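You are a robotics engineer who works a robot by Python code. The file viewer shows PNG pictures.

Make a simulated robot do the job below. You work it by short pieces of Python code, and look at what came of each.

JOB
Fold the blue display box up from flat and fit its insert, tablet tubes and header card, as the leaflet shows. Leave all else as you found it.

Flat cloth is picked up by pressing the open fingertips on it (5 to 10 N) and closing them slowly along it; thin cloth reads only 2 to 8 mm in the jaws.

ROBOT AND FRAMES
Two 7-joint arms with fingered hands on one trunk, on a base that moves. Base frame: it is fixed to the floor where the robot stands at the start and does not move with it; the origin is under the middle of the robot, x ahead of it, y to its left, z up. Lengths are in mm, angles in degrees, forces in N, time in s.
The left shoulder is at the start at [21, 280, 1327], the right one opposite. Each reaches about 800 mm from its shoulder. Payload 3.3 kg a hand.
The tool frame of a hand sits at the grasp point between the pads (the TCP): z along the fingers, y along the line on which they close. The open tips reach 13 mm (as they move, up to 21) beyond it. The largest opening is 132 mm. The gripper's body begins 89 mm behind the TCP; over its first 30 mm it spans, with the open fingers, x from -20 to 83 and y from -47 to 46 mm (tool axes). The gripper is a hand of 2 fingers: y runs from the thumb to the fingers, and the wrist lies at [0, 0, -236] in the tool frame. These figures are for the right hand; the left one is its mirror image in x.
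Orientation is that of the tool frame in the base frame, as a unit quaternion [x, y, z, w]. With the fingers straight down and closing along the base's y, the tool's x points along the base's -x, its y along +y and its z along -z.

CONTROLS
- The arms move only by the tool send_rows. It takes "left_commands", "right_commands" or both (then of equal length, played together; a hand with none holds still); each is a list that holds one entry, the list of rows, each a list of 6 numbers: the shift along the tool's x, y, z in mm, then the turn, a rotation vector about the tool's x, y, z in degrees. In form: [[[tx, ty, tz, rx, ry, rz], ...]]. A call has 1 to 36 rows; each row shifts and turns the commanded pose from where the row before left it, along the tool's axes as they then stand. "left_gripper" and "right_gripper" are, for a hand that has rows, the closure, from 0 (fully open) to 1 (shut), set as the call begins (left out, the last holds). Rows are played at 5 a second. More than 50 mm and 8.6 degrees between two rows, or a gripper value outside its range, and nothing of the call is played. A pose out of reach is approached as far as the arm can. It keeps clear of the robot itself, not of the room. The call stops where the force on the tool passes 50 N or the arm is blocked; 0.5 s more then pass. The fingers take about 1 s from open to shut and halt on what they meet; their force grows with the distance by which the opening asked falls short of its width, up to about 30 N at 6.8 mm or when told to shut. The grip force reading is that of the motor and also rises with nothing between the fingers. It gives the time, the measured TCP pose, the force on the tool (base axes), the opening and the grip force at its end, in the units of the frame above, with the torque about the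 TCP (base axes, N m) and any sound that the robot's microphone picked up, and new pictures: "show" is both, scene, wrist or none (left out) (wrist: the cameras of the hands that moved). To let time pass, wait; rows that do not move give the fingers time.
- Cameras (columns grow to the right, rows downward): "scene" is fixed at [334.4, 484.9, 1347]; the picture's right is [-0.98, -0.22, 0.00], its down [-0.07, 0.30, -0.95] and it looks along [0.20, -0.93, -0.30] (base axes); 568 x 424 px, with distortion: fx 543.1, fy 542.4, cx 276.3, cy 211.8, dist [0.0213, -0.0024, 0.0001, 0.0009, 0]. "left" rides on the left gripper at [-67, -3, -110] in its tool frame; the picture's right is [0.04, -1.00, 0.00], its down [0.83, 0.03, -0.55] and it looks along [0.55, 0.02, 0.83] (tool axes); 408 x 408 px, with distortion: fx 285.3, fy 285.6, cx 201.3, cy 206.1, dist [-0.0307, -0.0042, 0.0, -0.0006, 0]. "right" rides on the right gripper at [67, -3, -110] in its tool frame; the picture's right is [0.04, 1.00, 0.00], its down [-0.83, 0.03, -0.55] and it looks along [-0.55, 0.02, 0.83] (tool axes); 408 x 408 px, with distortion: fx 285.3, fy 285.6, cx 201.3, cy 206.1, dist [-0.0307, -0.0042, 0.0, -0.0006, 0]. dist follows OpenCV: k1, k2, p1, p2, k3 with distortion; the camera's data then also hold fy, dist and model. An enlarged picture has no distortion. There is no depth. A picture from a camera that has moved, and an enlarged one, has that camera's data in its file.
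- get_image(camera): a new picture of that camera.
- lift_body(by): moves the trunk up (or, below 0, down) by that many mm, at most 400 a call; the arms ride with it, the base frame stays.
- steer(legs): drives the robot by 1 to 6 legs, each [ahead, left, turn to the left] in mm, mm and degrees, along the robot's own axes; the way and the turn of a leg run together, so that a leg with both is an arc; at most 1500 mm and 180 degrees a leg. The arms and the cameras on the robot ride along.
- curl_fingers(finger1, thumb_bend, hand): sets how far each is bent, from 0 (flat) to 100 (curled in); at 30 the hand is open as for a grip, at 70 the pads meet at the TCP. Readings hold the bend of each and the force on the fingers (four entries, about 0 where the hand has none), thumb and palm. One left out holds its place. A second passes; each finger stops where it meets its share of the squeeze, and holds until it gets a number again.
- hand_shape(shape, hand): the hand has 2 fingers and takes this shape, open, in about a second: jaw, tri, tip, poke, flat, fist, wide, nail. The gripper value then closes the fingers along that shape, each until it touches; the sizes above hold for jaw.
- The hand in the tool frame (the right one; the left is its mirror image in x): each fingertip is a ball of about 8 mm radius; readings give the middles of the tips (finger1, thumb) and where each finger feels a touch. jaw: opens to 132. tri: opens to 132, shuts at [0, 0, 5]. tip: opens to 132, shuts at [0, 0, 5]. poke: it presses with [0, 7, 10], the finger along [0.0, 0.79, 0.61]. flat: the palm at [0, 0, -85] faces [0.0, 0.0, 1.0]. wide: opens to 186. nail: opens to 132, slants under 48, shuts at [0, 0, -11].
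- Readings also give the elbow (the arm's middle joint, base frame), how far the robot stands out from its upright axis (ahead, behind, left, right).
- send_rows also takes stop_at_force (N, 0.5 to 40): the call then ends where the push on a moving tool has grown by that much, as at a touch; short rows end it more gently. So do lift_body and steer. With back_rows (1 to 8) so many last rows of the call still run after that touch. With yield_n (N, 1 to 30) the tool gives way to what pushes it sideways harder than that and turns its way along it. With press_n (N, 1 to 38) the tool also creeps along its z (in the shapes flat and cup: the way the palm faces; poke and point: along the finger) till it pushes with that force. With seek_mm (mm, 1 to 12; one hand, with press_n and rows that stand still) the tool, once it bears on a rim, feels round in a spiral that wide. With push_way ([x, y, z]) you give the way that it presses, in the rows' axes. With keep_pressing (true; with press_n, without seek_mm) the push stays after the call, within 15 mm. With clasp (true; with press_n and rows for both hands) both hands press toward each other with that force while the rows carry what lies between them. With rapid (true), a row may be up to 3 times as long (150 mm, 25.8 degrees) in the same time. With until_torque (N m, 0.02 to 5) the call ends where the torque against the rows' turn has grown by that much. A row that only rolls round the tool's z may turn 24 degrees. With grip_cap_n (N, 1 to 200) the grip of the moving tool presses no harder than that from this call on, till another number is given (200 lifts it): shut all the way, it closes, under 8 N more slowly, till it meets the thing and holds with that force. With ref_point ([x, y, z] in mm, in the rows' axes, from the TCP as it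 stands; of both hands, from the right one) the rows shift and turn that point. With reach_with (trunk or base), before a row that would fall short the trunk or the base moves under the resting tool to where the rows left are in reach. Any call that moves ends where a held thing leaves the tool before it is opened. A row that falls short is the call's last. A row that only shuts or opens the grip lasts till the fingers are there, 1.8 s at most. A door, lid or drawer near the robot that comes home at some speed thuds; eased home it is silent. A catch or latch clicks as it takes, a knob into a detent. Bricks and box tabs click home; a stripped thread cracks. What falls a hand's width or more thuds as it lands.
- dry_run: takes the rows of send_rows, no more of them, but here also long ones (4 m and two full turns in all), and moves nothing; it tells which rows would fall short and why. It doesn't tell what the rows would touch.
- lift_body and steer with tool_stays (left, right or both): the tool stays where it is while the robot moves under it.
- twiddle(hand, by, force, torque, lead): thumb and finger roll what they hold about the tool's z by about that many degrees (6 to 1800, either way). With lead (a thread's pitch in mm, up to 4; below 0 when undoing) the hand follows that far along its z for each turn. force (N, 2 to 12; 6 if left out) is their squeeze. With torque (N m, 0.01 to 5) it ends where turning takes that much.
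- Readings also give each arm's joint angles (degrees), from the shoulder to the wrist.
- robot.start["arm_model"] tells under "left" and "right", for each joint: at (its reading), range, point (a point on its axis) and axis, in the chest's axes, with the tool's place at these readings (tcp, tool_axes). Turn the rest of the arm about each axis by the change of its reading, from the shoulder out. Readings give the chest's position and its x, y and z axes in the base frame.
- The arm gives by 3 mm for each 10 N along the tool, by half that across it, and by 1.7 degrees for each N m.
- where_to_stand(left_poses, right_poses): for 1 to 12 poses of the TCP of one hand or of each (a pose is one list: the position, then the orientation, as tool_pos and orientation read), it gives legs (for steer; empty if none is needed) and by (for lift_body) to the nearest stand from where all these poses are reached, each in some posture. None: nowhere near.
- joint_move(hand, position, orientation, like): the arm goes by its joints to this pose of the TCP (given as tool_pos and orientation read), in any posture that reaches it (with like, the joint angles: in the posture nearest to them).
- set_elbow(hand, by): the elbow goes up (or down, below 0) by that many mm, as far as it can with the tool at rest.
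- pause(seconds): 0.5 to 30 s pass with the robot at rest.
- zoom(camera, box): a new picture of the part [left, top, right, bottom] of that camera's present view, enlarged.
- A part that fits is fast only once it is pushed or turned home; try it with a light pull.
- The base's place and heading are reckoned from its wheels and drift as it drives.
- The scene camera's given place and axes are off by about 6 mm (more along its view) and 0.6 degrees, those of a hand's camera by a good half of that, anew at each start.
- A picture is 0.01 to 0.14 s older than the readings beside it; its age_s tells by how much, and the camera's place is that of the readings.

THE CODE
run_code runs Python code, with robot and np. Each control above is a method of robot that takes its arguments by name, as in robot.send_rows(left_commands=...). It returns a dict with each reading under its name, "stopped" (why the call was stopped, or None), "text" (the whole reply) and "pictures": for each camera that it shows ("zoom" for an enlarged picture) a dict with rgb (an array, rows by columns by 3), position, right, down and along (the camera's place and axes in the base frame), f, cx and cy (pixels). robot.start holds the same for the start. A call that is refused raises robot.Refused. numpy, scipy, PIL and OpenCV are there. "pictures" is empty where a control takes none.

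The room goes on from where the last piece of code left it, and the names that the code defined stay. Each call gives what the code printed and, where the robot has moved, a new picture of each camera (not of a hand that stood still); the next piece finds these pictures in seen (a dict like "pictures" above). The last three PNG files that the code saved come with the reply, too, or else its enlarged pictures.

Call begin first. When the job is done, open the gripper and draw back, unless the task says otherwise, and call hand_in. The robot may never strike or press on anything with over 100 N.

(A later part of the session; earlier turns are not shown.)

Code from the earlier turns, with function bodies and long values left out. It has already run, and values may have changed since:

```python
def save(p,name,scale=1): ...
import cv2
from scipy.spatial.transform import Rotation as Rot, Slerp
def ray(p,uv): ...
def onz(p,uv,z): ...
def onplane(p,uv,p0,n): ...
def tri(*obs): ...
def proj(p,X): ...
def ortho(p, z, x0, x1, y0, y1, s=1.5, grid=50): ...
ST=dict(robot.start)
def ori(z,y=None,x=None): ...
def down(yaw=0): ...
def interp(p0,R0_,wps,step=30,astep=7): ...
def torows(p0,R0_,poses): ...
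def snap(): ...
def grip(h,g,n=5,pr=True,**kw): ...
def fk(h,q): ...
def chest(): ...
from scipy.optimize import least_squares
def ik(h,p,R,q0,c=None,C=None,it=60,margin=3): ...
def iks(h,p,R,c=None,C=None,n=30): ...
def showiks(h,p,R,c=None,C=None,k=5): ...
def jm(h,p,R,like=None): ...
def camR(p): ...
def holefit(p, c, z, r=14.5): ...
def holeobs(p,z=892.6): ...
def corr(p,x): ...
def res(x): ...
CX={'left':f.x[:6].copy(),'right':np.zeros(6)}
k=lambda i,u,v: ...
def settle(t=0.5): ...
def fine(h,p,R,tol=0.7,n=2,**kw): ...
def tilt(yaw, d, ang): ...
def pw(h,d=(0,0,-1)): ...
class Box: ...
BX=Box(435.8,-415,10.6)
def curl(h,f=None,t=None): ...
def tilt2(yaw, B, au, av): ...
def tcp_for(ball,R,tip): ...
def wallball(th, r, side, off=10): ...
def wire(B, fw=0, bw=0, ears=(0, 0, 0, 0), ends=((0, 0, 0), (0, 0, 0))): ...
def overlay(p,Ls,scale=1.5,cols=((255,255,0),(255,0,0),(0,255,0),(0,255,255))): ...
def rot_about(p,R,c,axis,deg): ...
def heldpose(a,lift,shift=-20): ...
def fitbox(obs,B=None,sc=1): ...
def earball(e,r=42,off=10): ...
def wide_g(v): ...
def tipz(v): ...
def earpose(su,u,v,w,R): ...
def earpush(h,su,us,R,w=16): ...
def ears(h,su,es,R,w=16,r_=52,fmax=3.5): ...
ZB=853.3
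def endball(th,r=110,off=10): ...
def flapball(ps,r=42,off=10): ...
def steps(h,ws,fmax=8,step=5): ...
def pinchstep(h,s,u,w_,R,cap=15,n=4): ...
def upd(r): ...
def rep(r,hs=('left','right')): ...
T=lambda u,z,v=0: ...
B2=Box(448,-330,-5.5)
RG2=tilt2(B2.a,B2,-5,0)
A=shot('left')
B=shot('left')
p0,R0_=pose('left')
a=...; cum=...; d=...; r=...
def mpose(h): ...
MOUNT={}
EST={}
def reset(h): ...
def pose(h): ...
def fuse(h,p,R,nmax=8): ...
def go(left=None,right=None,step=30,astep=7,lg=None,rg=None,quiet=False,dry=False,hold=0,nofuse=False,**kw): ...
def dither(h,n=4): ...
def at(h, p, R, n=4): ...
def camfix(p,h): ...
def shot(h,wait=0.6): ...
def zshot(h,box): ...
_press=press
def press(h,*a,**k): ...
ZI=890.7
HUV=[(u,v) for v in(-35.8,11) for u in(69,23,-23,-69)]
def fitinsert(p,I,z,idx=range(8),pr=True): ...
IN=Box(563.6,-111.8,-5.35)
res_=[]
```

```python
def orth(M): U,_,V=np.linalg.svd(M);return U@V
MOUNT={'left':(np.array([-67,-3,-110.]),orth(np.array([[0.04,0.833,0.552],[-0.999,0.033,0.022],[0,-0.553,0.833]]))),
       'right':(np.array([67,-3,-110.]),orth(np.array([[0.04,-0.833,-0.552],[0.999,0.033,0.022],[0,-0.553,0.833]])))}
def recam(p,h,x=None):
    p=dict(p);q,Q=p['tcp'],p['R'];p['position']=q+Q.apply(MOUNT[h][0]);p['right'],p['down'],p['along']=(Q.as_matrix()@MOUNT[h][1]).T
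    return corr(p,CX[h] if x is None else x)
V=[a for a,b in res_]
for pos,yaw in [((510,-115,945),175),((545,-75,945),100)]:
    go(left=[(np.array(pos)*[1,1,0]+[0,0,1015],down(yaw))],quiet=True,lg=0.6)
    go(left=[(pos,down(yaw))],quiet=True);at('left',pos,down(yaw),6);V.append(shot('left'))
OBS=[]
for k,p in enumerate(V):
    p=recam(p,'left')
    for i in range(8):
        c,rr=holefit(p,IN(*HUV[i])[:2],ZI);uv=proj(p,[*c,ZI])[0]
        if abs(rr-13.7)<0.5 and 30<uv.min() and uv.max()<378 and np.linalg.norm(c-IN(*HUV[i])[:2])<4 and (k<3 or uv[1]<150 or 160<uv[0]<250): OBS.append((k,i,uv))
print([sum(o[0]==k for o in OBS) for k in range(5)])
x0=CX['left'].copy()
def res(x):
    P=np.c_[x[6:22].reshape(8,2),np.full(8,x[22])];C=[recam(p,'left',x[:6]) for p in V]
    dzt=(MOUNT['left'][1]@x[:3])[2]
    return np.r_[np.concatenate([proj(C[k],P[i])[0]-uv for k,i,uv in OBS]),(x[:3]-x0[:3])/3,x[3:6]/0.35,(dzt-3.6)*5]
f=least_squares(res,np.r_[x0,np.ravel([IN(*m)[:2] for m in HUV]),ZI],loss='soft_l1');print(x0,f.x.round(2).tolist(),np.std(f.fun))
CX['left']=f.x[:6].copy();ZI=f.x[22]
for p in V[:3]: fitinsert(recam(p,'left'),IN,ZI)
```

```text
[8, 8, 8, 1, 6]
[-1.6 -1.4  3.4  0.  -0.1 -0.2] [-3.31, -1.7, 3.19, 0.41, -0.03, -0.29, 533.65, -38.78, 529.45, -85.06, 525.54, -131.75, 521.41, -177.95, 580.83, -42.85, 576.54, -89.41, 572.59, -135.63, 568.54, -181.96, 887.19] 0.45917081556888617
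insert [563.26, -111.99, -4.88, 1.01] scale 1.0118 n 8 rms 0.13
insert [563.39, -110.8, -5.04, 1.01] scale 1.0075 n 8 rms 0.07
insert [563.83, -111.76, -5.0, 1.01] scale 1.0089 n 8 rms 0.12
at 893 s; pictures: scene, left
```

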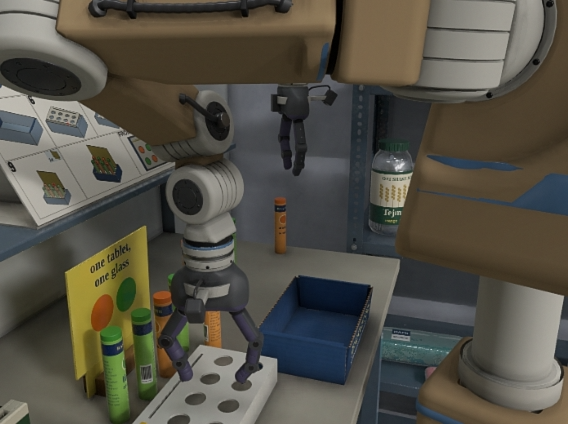

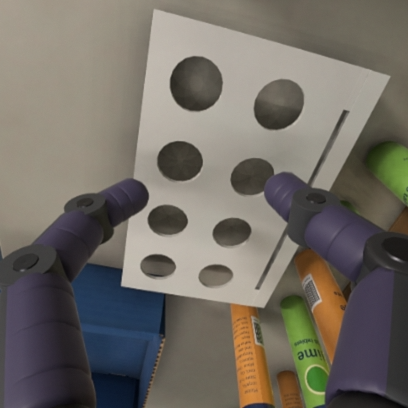

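```python
HUV=[(u*1.009,v*1.009) for u,v in HUV];IN.set(563.5,-111.5,-5.0)
go(left=[((545,-75,1020),down(100))],quiet=True,lg=0)
W=[]
for pos,yaw in [((490,-320,1030),0),((420,-320,1030),170)]:
    go(left=[((470,-250,1030),down(85)),(pos,down(yaw))],quiet=True,astep=8);at('left',pos,down(yaw),6);W.append(shot('left'))
ZR=ZB+62.5
save(np.vstack([ortho(p,ZR,360,545,-460,-200,4,10) for p in W]),'a.png')
```

```text
at 909 s; pictures: scene, left, a.png
```

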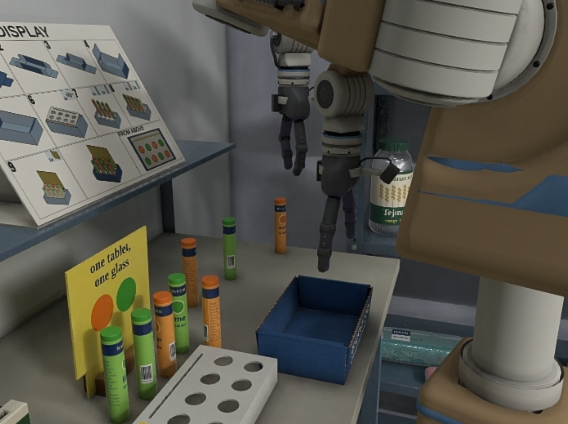

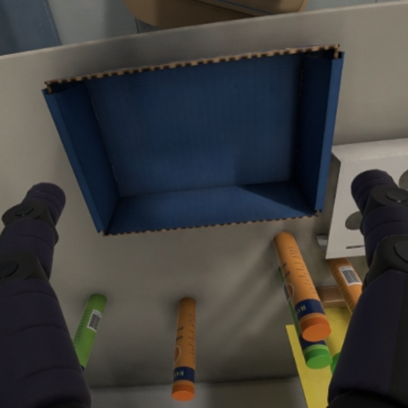

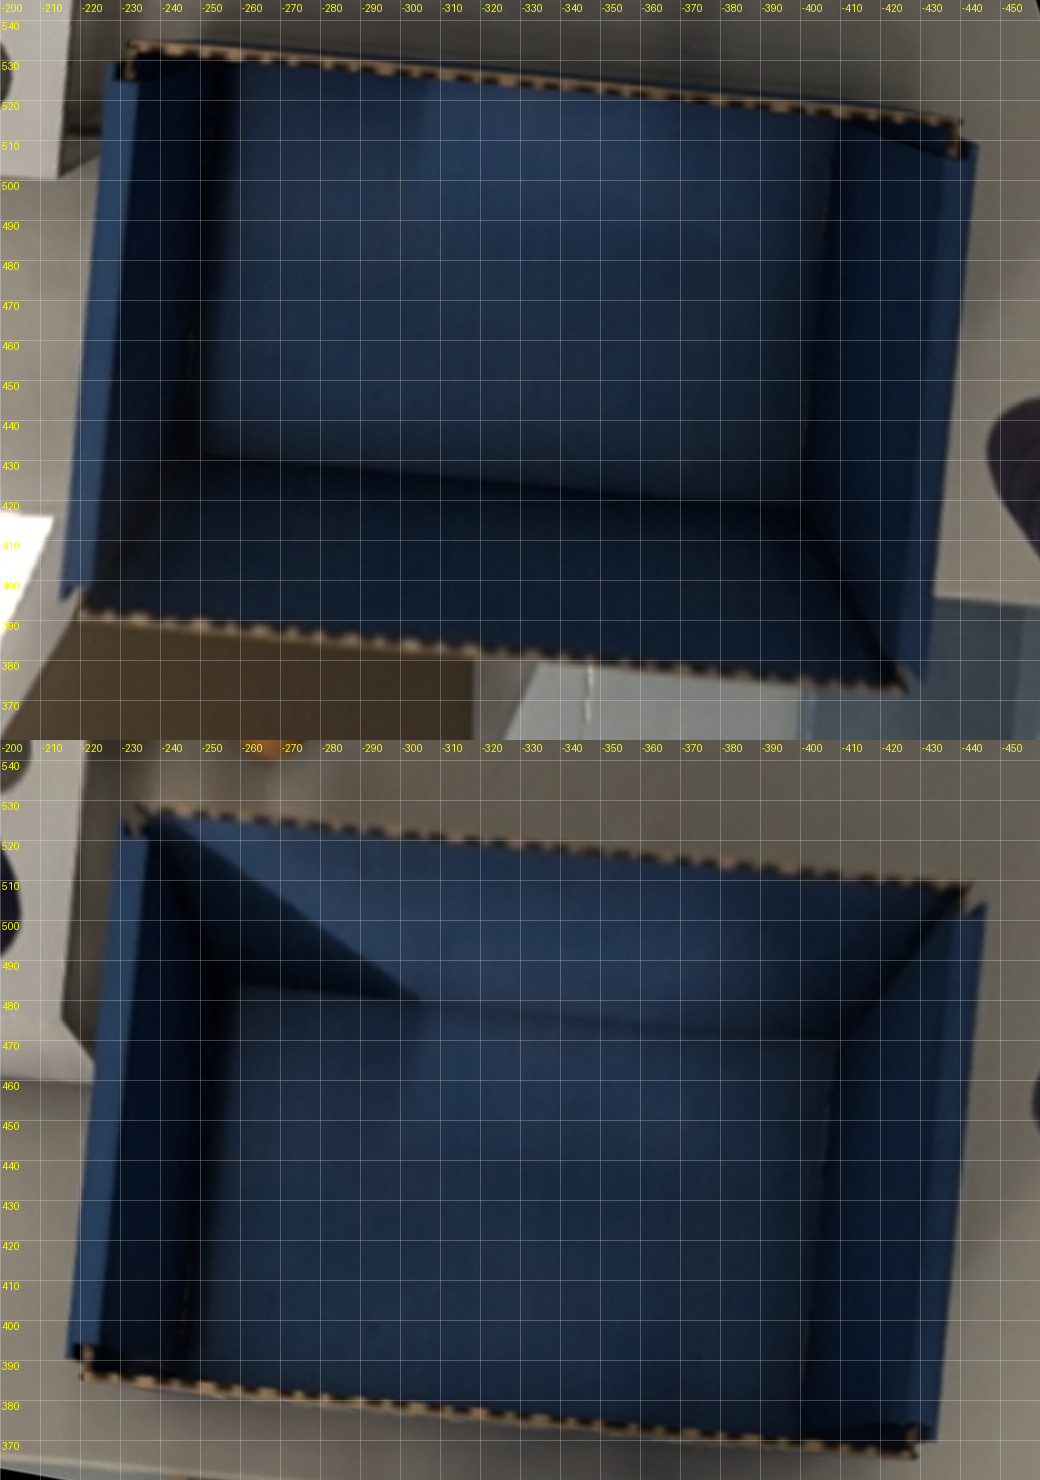

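```python
BX.set(450.1,-330.4,-5.2)
a_,b_=IN(*HUV[6]),IN(*HUV[0]);mid=(a_+b_)/2;d=b_-a_;L=np.linalg.norm(d);yawI=np.degrees(np.arctan2(d[1],d[0]))-90;print(mid,L,yawI)
RI=down(yawI);gI=1-(L-16)/132
go(left=[((470,-250,1030),down(100)),([mid[0],mid[1],1020],down(60)),([mid[0],mid[1],1000],RI)],quiet=True,astep=8,lg=gI)
go(left=[([mid[0],mid[1],912],RI)],step=12,quiet=True);at('left',[mid[0],mid[1],912],RI,4)
P=shot('left');print(ST['left_fingertips'])
circ=lambda c,r,n=24:[np.array(c)+r*np.array([np.cos(t),np.sin(t),0]) for t in np.linspace(0,2*np.pi,n)]
def ballring(p,t,r=8):
    c=p['tcp']+p['R'].apply(t);return [c+r*(np.cos(a)*np.array(p['right'])+np.sin(a)*np.array(p['down'])) for a in np.linspace(0,2*np.pi,20)]
save(overlay(P,[[circ([*IN(*m)[:2],ZI],13.8) for m in HUV],[ballring(P,t) for t in ST['left_fingertips']]],2.2),'a.png')
```

```text
[553.1 -87.3 853.3] 104.14835242787086 21.96224259263242
[[0.3, 50.4, 6.1], [-0.4, -51.7, 5.4]]
at 919 s; pictures: scene, left, a.png
```

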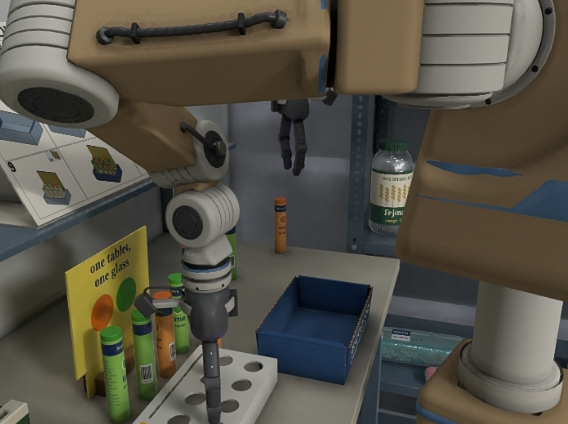

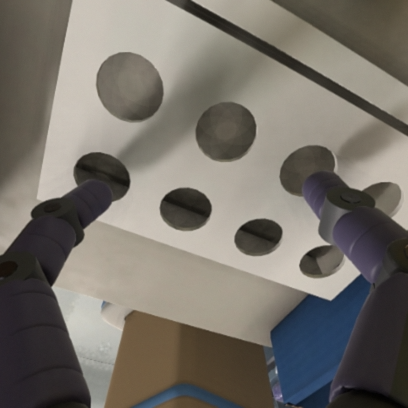

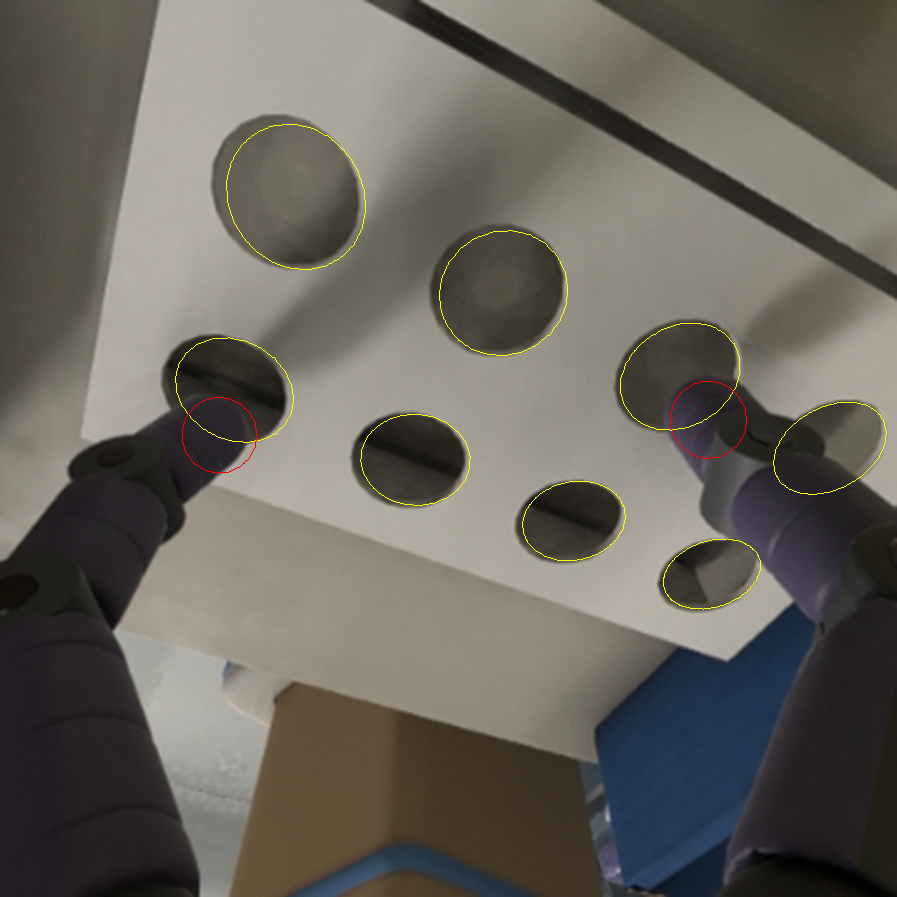

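```python
V.append(P)
r=go(left=[([mid[0],mid[1],888],RI)],step=3,stop_at_force=2.5)
if not r['stopped']:
    r=grip('left',gI+0.15,8,grip_cap_n=8)
    r=go(left=[([mid[0],mid[1],905],RI)],step=4,hold=2)
save(zshot('scene',[110,300,310,424]),'a.png',1.5)
```

```text
t=921.5 stop= | left p=[553.  -87.3 887.9] z=[-0.0, -0.0, -1.0] F=[0.1, -0.8, 0.7] w=86.0 J=[86, 34, -126, 112, -54, -16, -59] elb=[601, 70, 1312]
left 0.4822094513040086 t 924.0 [[-0.4, 37.4, 5.2], [0.0, -39.8, 5.5]] [52.0, 51.0] 61.1 0.7 [1.3, 0.1, 0.0, 0.0, 1.3, 0.0] None
t=925.5 stop= | left p=[552.9 -87.2 904.8] z=[-0.0, -0.0, -1.0] F=[0.5, 0.0, -0.4] w=61.1 J=[89, 35, -126, 115, -57, -15, -57] elb=[600, 74, 1323]
at 926 s; pictures: scene, left, a.png
```

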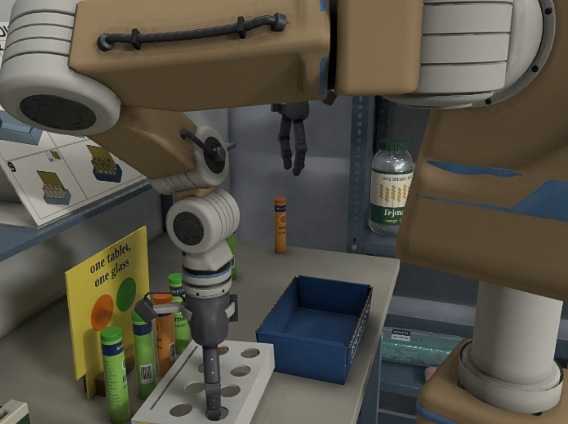

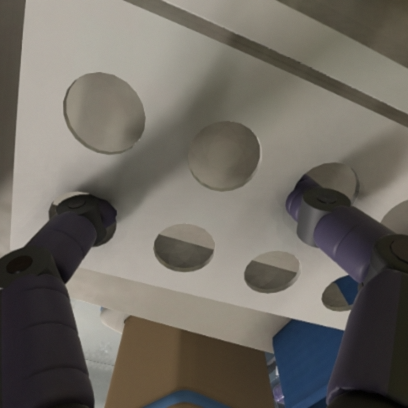

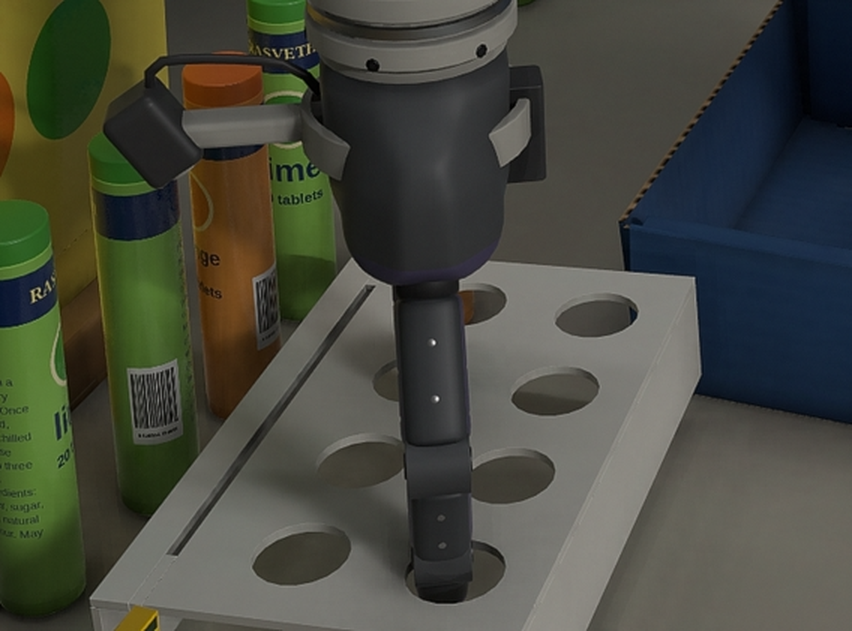

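```python
r=grip('left',0.57,6,grip_cap_n=5)
r=go(left=[([mid[0],mid[1],935],RI)],step=5,hold=2)
P=shot('left',1)
def edgepts(p,poly_fn,n=40,span=7,sign=1):
    pass
def fitholes3d(p,pose0,holes,rad=13.7):
    # pose0: (t,Rot) of the plate top; search dark->bright edges along radii, fit 6 dof
    g=cv2.GaussianBlur(p['rgb'].astype('f4').mean(2),(0,0),0.6);t,Q=pose0
    for span in (6,3,2):
        M=[];U=[]
        for i in holes:
            c=np.array([HUV[i][1],HUV[i][0],0.])
            for a in np.linspace(0,2*np.pi,36,endpoint=False):
                d=np.array([np.cos(a),np.sin(a),0]);rr=np.arange(rad-span,rad+span,0.1)
                uv=proj(p,t+Q.apply(c+rr[:,None]*d))
                if uv.min()<3 or uv.max()>404: continue
                v=cv2.remap(g,uv[None,:,0].astype('f4'),uv[None,:,1].astype('f4'),cv2.INTER_LINEAR)[0]
                gr=np.convolve(np.gradient(v),np.ones(7)/7,'same');k=np.argmax(gr[4:-4])+4
                if gr[k]>0.6 and v.min()>45: M.append(c);U.append(uv[k])
        M=np.array(M);rays=np.array([ray(p,u)[1] for u in U]);o=p['position']
        def rs(x):
            Q2=Rot.from_rotvec(x[3:])*Q;t2=t+x[:3];n=Q2.apply([0,0,1])
            X=o+rays*((t2-o)@n/(rays@n))[:,None];l=Q2.inv().apply(X-t2)
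            return np.linalg.norm(l-M,axis=1)-rad
        f=least_squares(rs,np.zeros(6),loss='cauchy',f_scale=0.15,x_scale=[1,1,1,.01,.01,.01]);Q=Rot.from_rotvec(f.x[3:])*Q;t=t+f.x[:3]
    print('plate',t,np.degrees(Q.as_rotvec()).round(2).tolist(),len(M),'med %.2f'%np.median(np.abs(f.fun)));return t,Q
def plate(t,Q,legs=39):
    f=lambda u,v,w=0:t+Q.apply([v,u,w])
    L=[[f(98.3,63),f(-98.3,63),f(-98.3,-63),f(98.3,-63),f(98.3,63)],[f(75,48.8),f(-75,48.8)]]
    L+=[[f(u+13.7*np.cos(a),v+13.7*np.sin(a)) for a in np.linspace(0,2*np.pi,16)] for u,v in HUV]
    return L
Q0=Rot.from_euler('z',IN.a,degrees=True)
print('on table:');fitholes3d(V[5],(np.array([*IN.c[:2],889]),Q0),[0,1,2,3,4,5])
tI,QI=fitholes3d(P,(np.array([*IN.c[:2],938]),Q0),[1,2,4,5,6])
save(overlay(P,[plate(tI,QI)],2),'a.png');print(ST['left_fingertips'],ST['left_finger forces'])
```

```text
left 0.57 t 927.1 [[-0.2, 33.3, 5.6], [0.0, -36.7, 5.0]] [55.0, 54.0] 52.4 0.7 [1.5, 0.1, 0.0, 0.1, 1.3, 0.1] None
t=929.0 stop= | left p=[553.2 -87.4 935. ] z=[-0.0, -0.0, -1.0] F=[-0.3, 0.1, 0.7] w=52.3 J=[94, 36, -124, 119, -60, -13, -54] elb=[601, 75, 1343]
on table:
plate [ 564.3 -109.4  890.8] [0.61, -0.68, -5.51] 150 med 0.34
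plate [ 563.5 -105.3  940.4] [9.26, 6.71, -1.52] 125 med 0.28
[[-0.2, 33.3, 5.6], [0.0, -36.7, 5.0]] [1.1, 0.1, 0.0, 0.0, 1.4, 0.1]
at 930 s; pictures: scene, left, a.png
```

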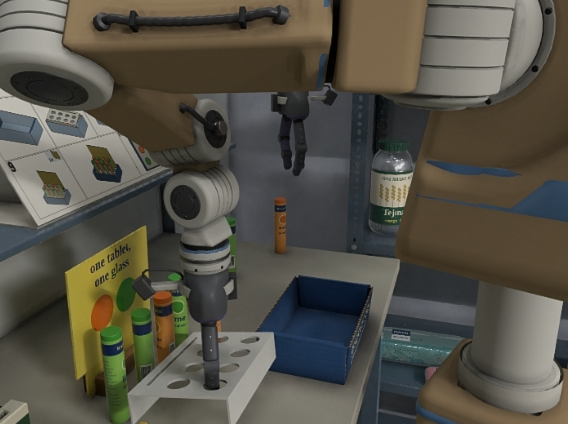

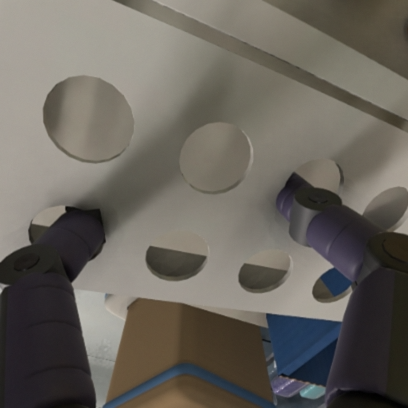

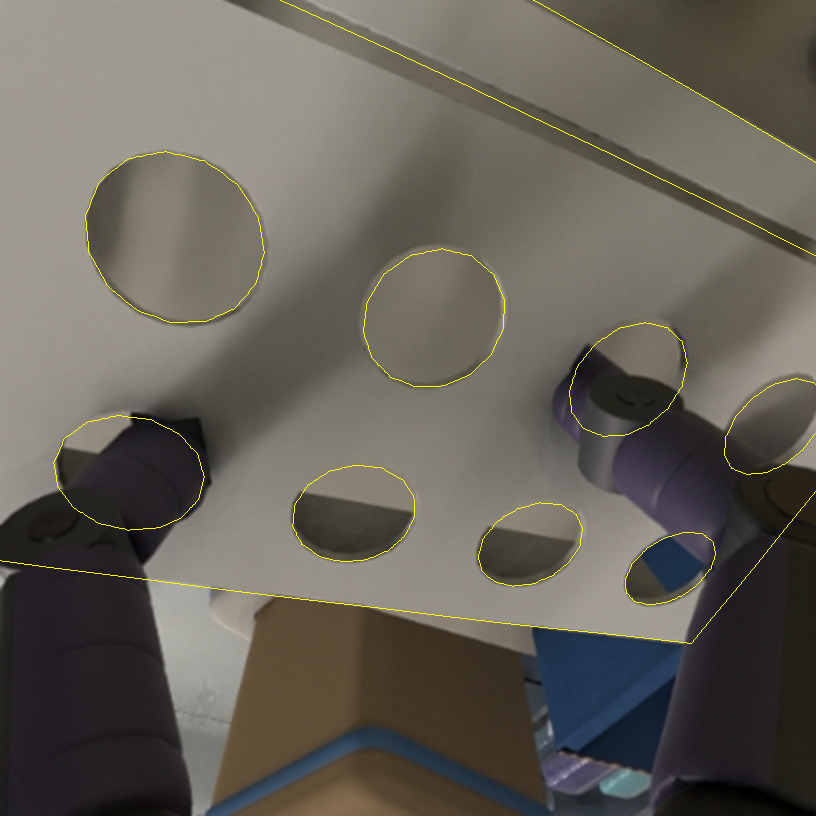

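```python
r=go(left=[([mid[0],mid[1],897],RI)],step=3,stop_at_force=2.5)
r=go(left=[([mid[0],mid[1],888],RI)],step=2,stop_at_force=2.5,lg=0.47)
grip('left',0.40,4);grip('left',gI,4)
P=shot('left',1)
tI,QI=fitholes3d(P,(np.array([*IN.c[:2],890.5]),Q0),[1,2,4,5,6])
save(overlay(P,[plate(tI,QI)],2),'a.png');print(ST['left_fingertips'],ST['left_finger forces'])
```

```text
t=933.1 stop= | left p=[553.  -87.4 896.9] z=[-0.0, -0.0, -1.0] F=[-0.7, -0.2, 0.1] w=52.3 J=[87, 35, -125, 114, -56, -16, -58] elb=[600, 72, 1318]
t=934.5 stop= | left p=[553.1 -87.4 888. ] z=[-0.0, -0.0, -1.0] F=[0.3, -0.3, -0.1] w=70.5 J=[86, 34, -125, 112, -55, -17, -60] elb=[599, 71, 1309]
left 0.4 t 935.7 [[0.4, 48.0, 5.3], [0.1, -48.1, 4.5]] [46.0, 47.0] 78.5 0.0 [0.0, 0.0, 0.0, 0.0, 0.0, 0.0] None
left 0.3322094513040086 t 937.1 [[-0.3, 52.1, 4.6], [-0.4, -52.0, 4.9]] [43.0, 45.0] 85.6 0.1 [0.0, 0.0, 0.0, 0.0, 0.0, 0.0] None
plate [ 564.1 -109.7  890.4] [0.27, -0.83, -0.83] 127 med 0.29
[[-0.3, 52.1, 4.6], [-0.4, -52.0, 4.9]] [0.1, 0.0, 0.0, 0.0, 0.1, 0.0]
at 938 s; pictures: scene, left, a.png
```

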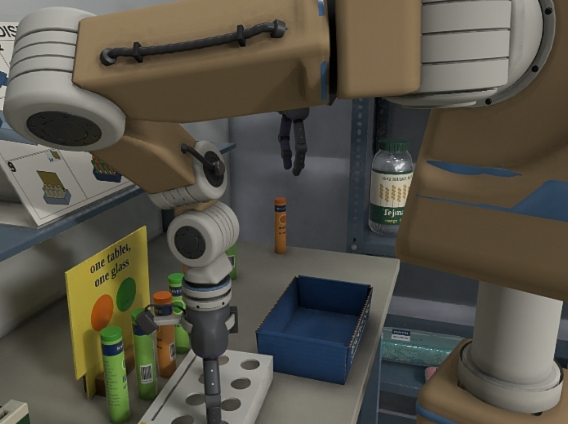

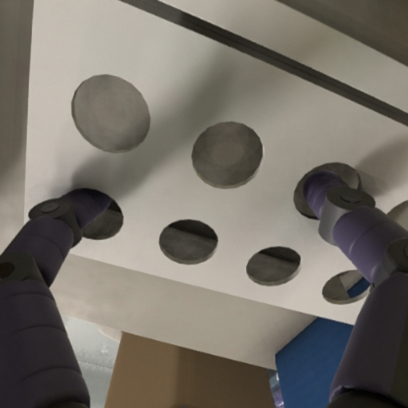

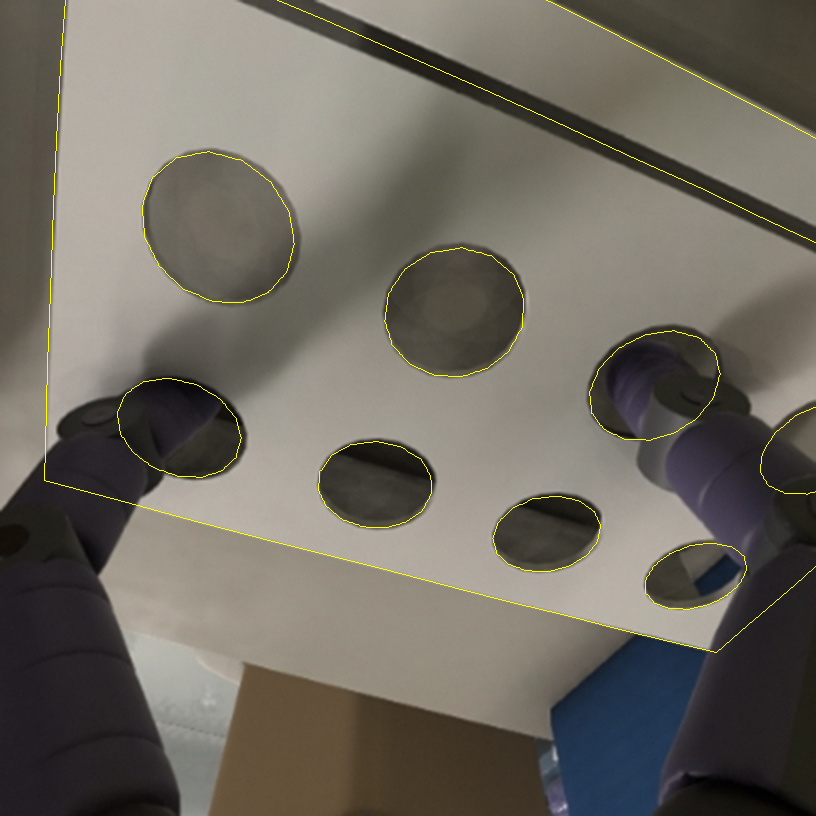

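```python
IN.set(564.0,-110.4,-0.8)
a_,b_=IN(*HUV[6]),IN(*HUV[0]);mid=(a_+b_)/2;d=b_-a_;yawI=np.degrees(np.arctan2(d[1],d[0]))-90;RI=down(yawI);print(mid,yawI)
r=go(left=[([mid[0],mid[1],894],RI)],step=2,astep=1,quiet=True)
grip('left',0.39,4)
r=grip('left',0.50,8,grip_cap_n=7);print(r.get('left_touch'))
r=go(left=[([mid[0],mid[1],915],RI)],step=3,hold=2)
P=shot('left',1);Q0=Rot.from_euler('z',IN.a,degrees=True)
tI,QI=fitholes3d(P,(np.array([*IN.c[:2],911.5]),Q0),[1,2,4,5,6])
save(overlay(P,[plate(tI,QI)],2),'a.png');print(ST['left_fingertips'],ST['left_finger forces'])
```

```text
[551.8 -87.  853.3] 26.16224259263244
left 0.39 t 940.7 [[0.1, 47.8, 5.0], [0.1, -48.2, 5.3]] [46.0, 46.0] 79.9 0.0 [0.1, 0.0, 0.0, 0.1, 0.0, 0.0] None
left 0.5 t 943.4 [[0.0, 40.5, 5.6], [-0.1, -43.2, 5.2]] [50.0, 49.0] 66.8 5.5 [3.2, 0.0, 0.0, 0.0, 3.7, 0.1] None
[[2.2, 34.7, 6.5], [-1.1, -37.8, 5.0]]
t=945.7 stop= | left p=[551.7 -87.  914.9] z=[-0.0, -0.0, -1.0] F=[0.1, 0.2, -0.3] w=66.9 J=[90, 36, -123, 117, -59, -15, -52] elb=[599, 77, 1324]
plate [ 566.3 -109.   910.2] [0.61, 0.81, 3.08] 161 med 0.31
[[0.1, 40.0, 5.1], [-0.2, -43.8, 5.7]] [4.4, 0.1, 0.0, 0.0, 4.8, 0.0]
at 947 s; pictures: scene, left, a.png
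```

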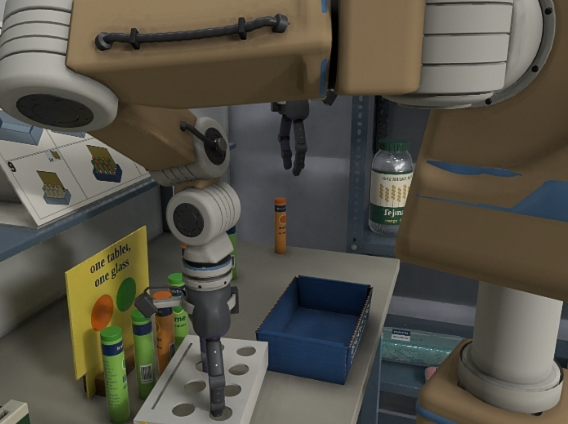

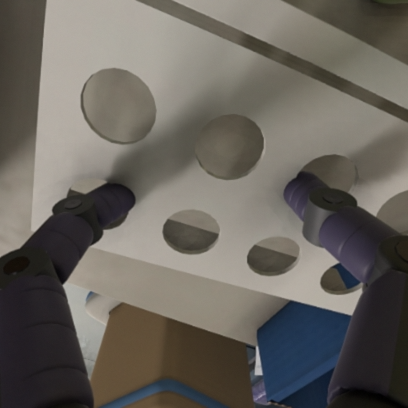

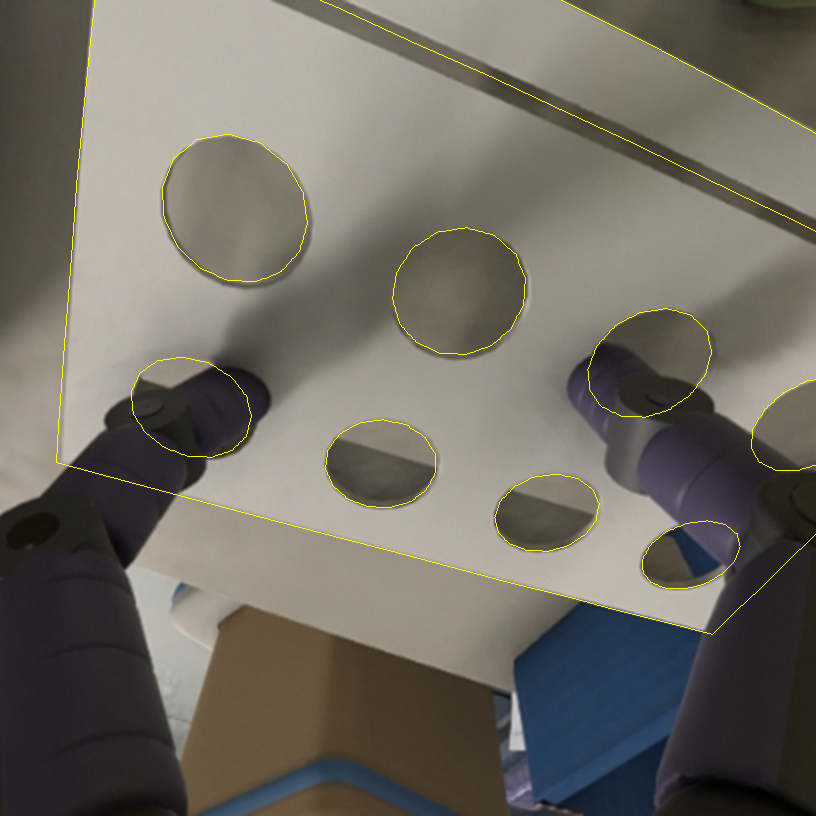

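```python
ph,Rh=pose('left');tb=tI-np.array([0.8,2.1,0])
REL=(Rh.inv().apply(tb-ph),Rh.inv()*QI);print(REL[0])
def inspose(u,v,ztop,tiltd=0,dyaw=0):
    t=BX(u,v);t[2]=ztop;Q=Rot.from_rotvec(BX.v*np.radians(tiltd))*Rot.from_euler('z',BX.a+dyaw,degrees=True)
    R=Q*REL[1].inv();return (t-R.apply(REL[0]),R)
print(Rot.from_rotvec(BX.v*np.radians(3)).apply(BX.u*98))
w=[(ph+[-8,0,65],Rh),inspose(60,10,975),inspose(4,0,972,3)]
r=go(left=w+[inspose(0,0,893)],dry=True)
r=go(left=w,step=10,astep=2)
at('left',*w[-1],4)
P=shot('left',1);ph,Rh=pose('left')
t2,Q2=fitholes3d(P,(ph+Rh.apply(REL[0]),Rh*REL[1]),[1,2,4,5,6]);print(BX.inv(t2),Rh.inv().apply(t2-ph))
save(zshot('scene',[240,255,390,395]),'a.png',1.8)
```

```text
[ -1.7 -27.8   4.7]
[ 8.9 97.5  5.1]
every row is in reach
t=954.4 stop= | left p=[ 440.  -300.8  977.5] z=[0.02, 0.04, -1.0] F=[1.0, 0.7, -0.6] w=66.8 J=[93, -11, -111, 95, -70, 1, -31] elb=[530, -146, 1355]
plate [ 451.7 -324.4  971.3] [3.15, -2.55, -4.64] 37 med 0.11
[  6.1   1.  118. ] [ -3.3 -26.4   5.6]
at 958 s; pictures: scene, left, a.png
```

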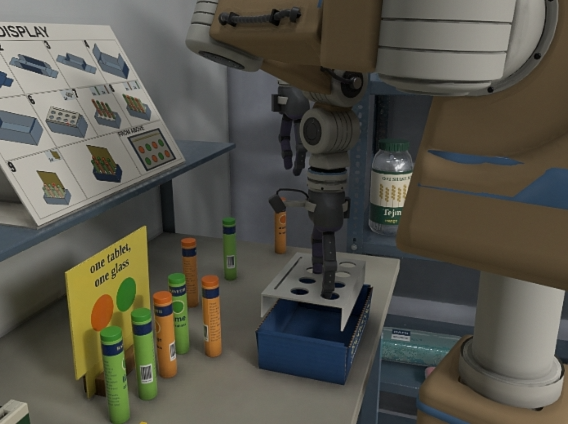

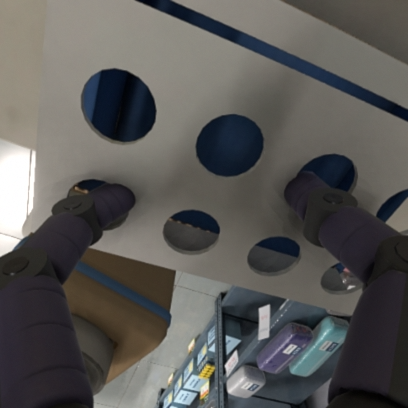

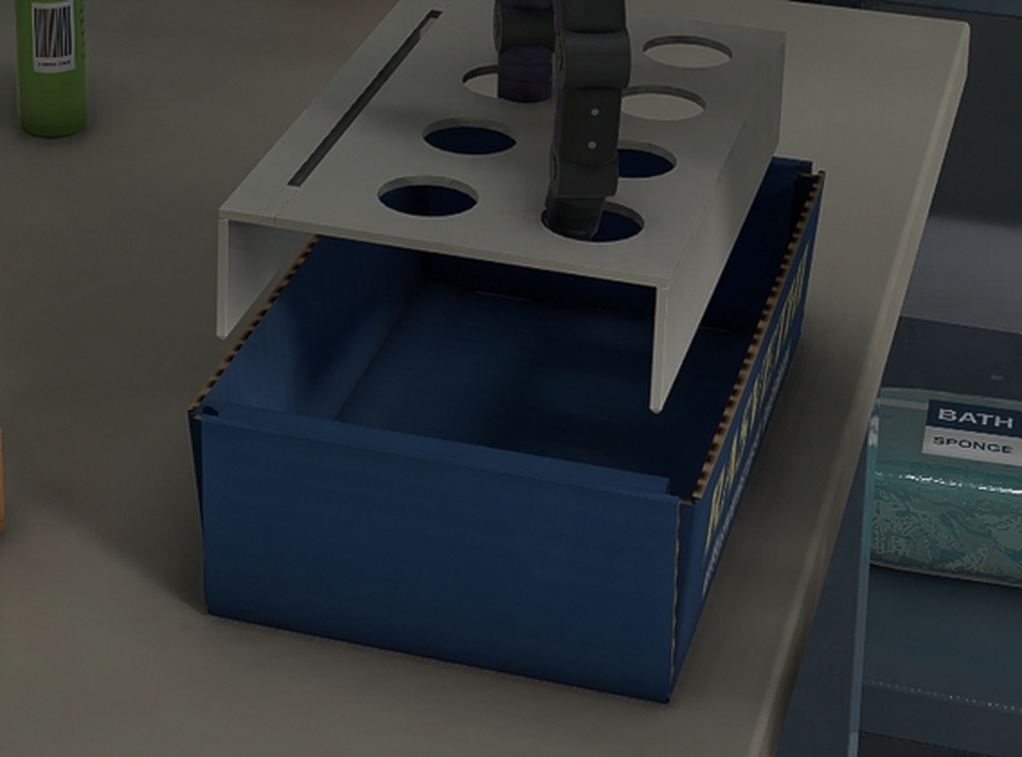

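```python
r=go(left=[inspose(4,0,955,3)],step=2.5,stop_at_force=1.5)
r=go(left=[inspose(-2.5,0,955,3)],step=1.5,stop_at_force=2)
settle()
save(zshot('scene',[250,290,360,385]),'a.png',1.8)
```

```text
t=960.2 stop= | left p=[ 440.4 -300.6  960.6] z=[0.02, 0.04, -1.0] F=[0.3, 0.7, -0.4] w=66.6 J=[91, -12, -113, 92, -69, 0, -33] elb=[524, -152, 1346]
t=961.7 stop= | left p=[ 439.8 -307.3  960.6] z=[0.02, 0.04, -1.0] F=[0.0, 0.5, 0.4] w=66.9 J=[91, -14, -113, 90, -69, 1, -33] elb=[516, -156, 1351]
at 962 s; pictures: scene, left, a.png
```

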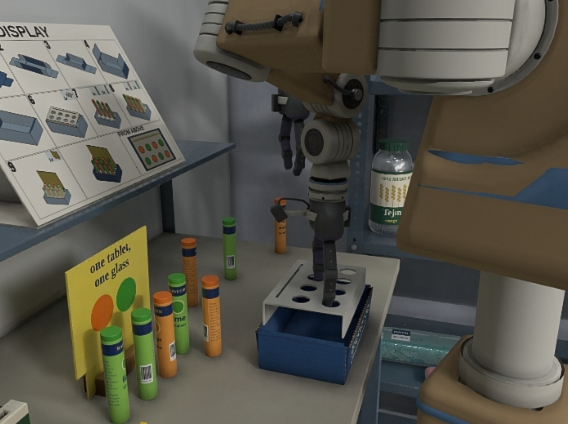

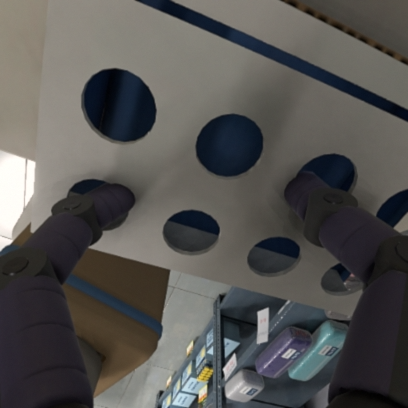

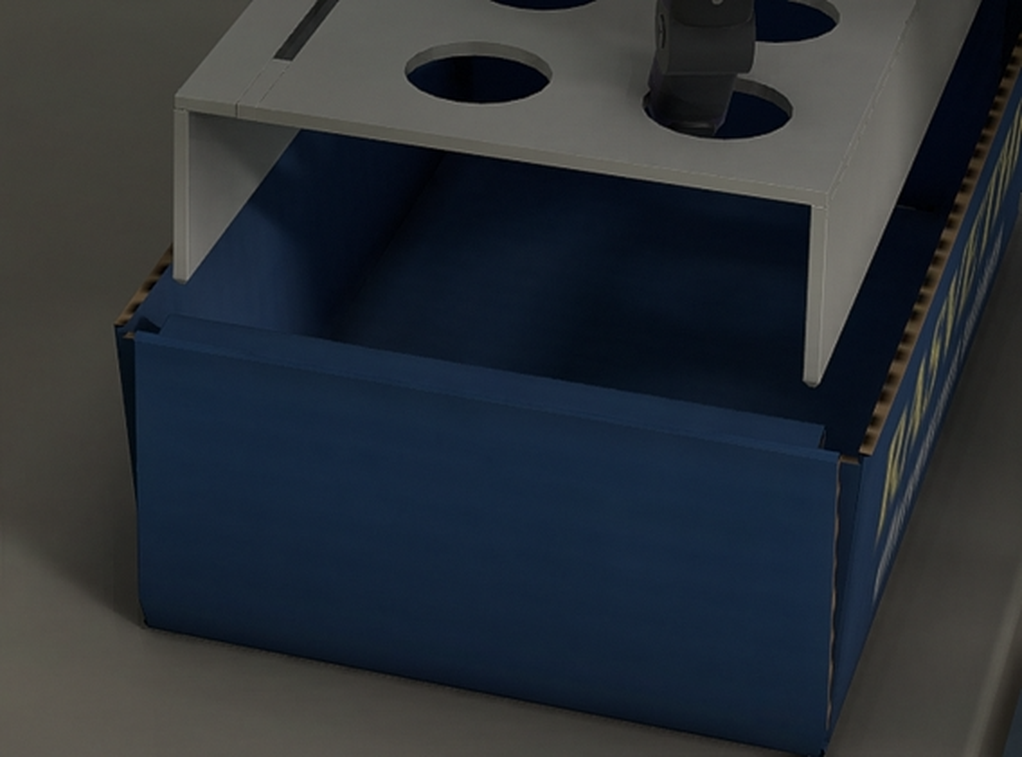

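```python
r=go(left=[inspose(-1.7,0,947,2),inspose(-0.3,0,940,0)],step=2,astep=0.7,stop_at_force=2)
if not r['stopped']:
    r=go(left=[inspose(0,0,888,0)],step=2.5,stop_at_force=2)
settle();print(pose('left')[0],inspose(0,0,893)[0],ST['left_finger forces'],ST['left_grip_width'])
save(zshot('scene',[240,255,390,395]),'a.png',1.8)
```

```text
t=964.6 stop= | left p=[ 439.8 -304.7  944.3] z=[0.01, -0.01, -1.0] F=[-0.1, -0.7, -0.9] w=66.9 J=[89, -11, -114, 94, -66, -4, -33] elb=[528, -145, 1334]
t=969.4 stop=stopped in row 21 (left hand): the force on the tool changed by as much as was asked; the  | left p=[ 440.4 -304.5  895.6] z=[0.01, -0.01, -1.0] F=[0.4, -0.1, 1.0] w=66.9 J=[82, -12, -120, 86, -61, -7, -38] elb=[521, -149, 1302]
[ 440.4 -304.5  895.6] [ 439.9 -304.4  897.3] [4.2, 0.0, 0.0, 0.0, 4.0, 0.0] 66.9
at 970 s; pictures: scene, left, a.png
```

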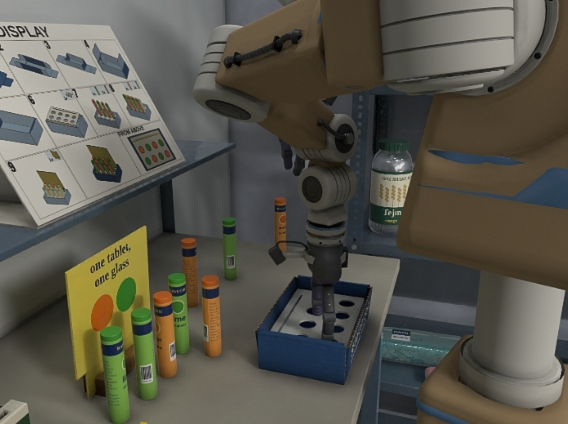

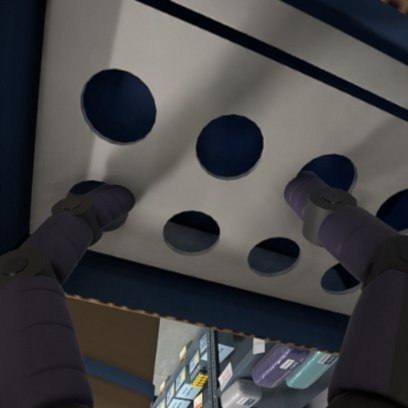

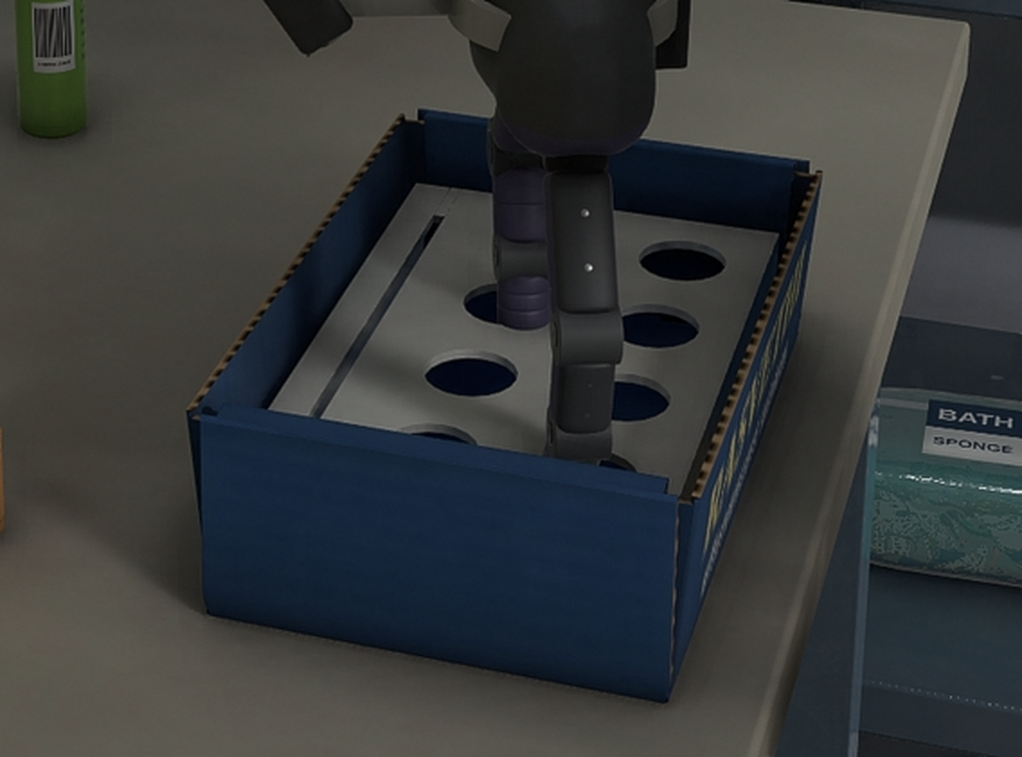

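```python
p0,R0_=pose('left')
r=go(left=[(p0+[32,102,0.8],R0_)],step=4,stop_at_force=4)
grip('left',0.37,5)
p0,R0_=pose('left')
r=go(left=[(p0+[0,0,30],R0_)],step=5,stop_at_force=3,quiet=True)
BX.set(481,-230,-5.2)
r=go(left=[(p0+[0,0,110],R0_),((515,-230,1005),down(0))],step=15,lg=0.2,quiet=True)
W=[]
at('left',(515,-230,1005),down(0),6);W.append(shot('left'))
go(left=[((480,-200,1015),down(90)),((440,-230,1005),down(170))],quiet=True,astep=8,lg=0.3);at('left',(440,-230,1005),down(170),6);W.append(shot('left'))
IN.set(481,-229,-5.2)
for p in W:
    for z in (890,893): fitinsert(p,IN,z)
save(np.hstack([ortho(p,893,395,565,-345,-115,3,10) for p in W]),'a.png')
```

```text
t=976.3 stop= | left p=[ 472.  -202.7  897.5] z=[0.01, -0.01, -1.0] F=[0.8, 0.6, -0.4] w=66.9 J=[84, 7, -123, 108, -59, -17, -38] elb=[575, -68, 1306]
left 0.37 t 978.0 [[-0.3, 49.8, 4.2], [-0.2, -51.5, 5.1]] [45.0, 46.0] 81.9 0.0 [0.1, 0.0, 0.0, 0.0, 0.1, 0.0] None
insert [483.2, -226.46, -5.24, 1.0] scale 0.9985 n 8 rms 0.22
insert [484.5, -226.52, -5.28, 0.99] scale 0.9858 n 8 rms 0.17
insert [481.54, -229.45, -5.41, 0.99] scale 0.9941 n 8 rms 0.06
insert [480.09, -229.3, -5.41, 0.98] scale 0.9808 n 8 rms 0.07
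at 994 s; pictures: scene, left, a.png
```

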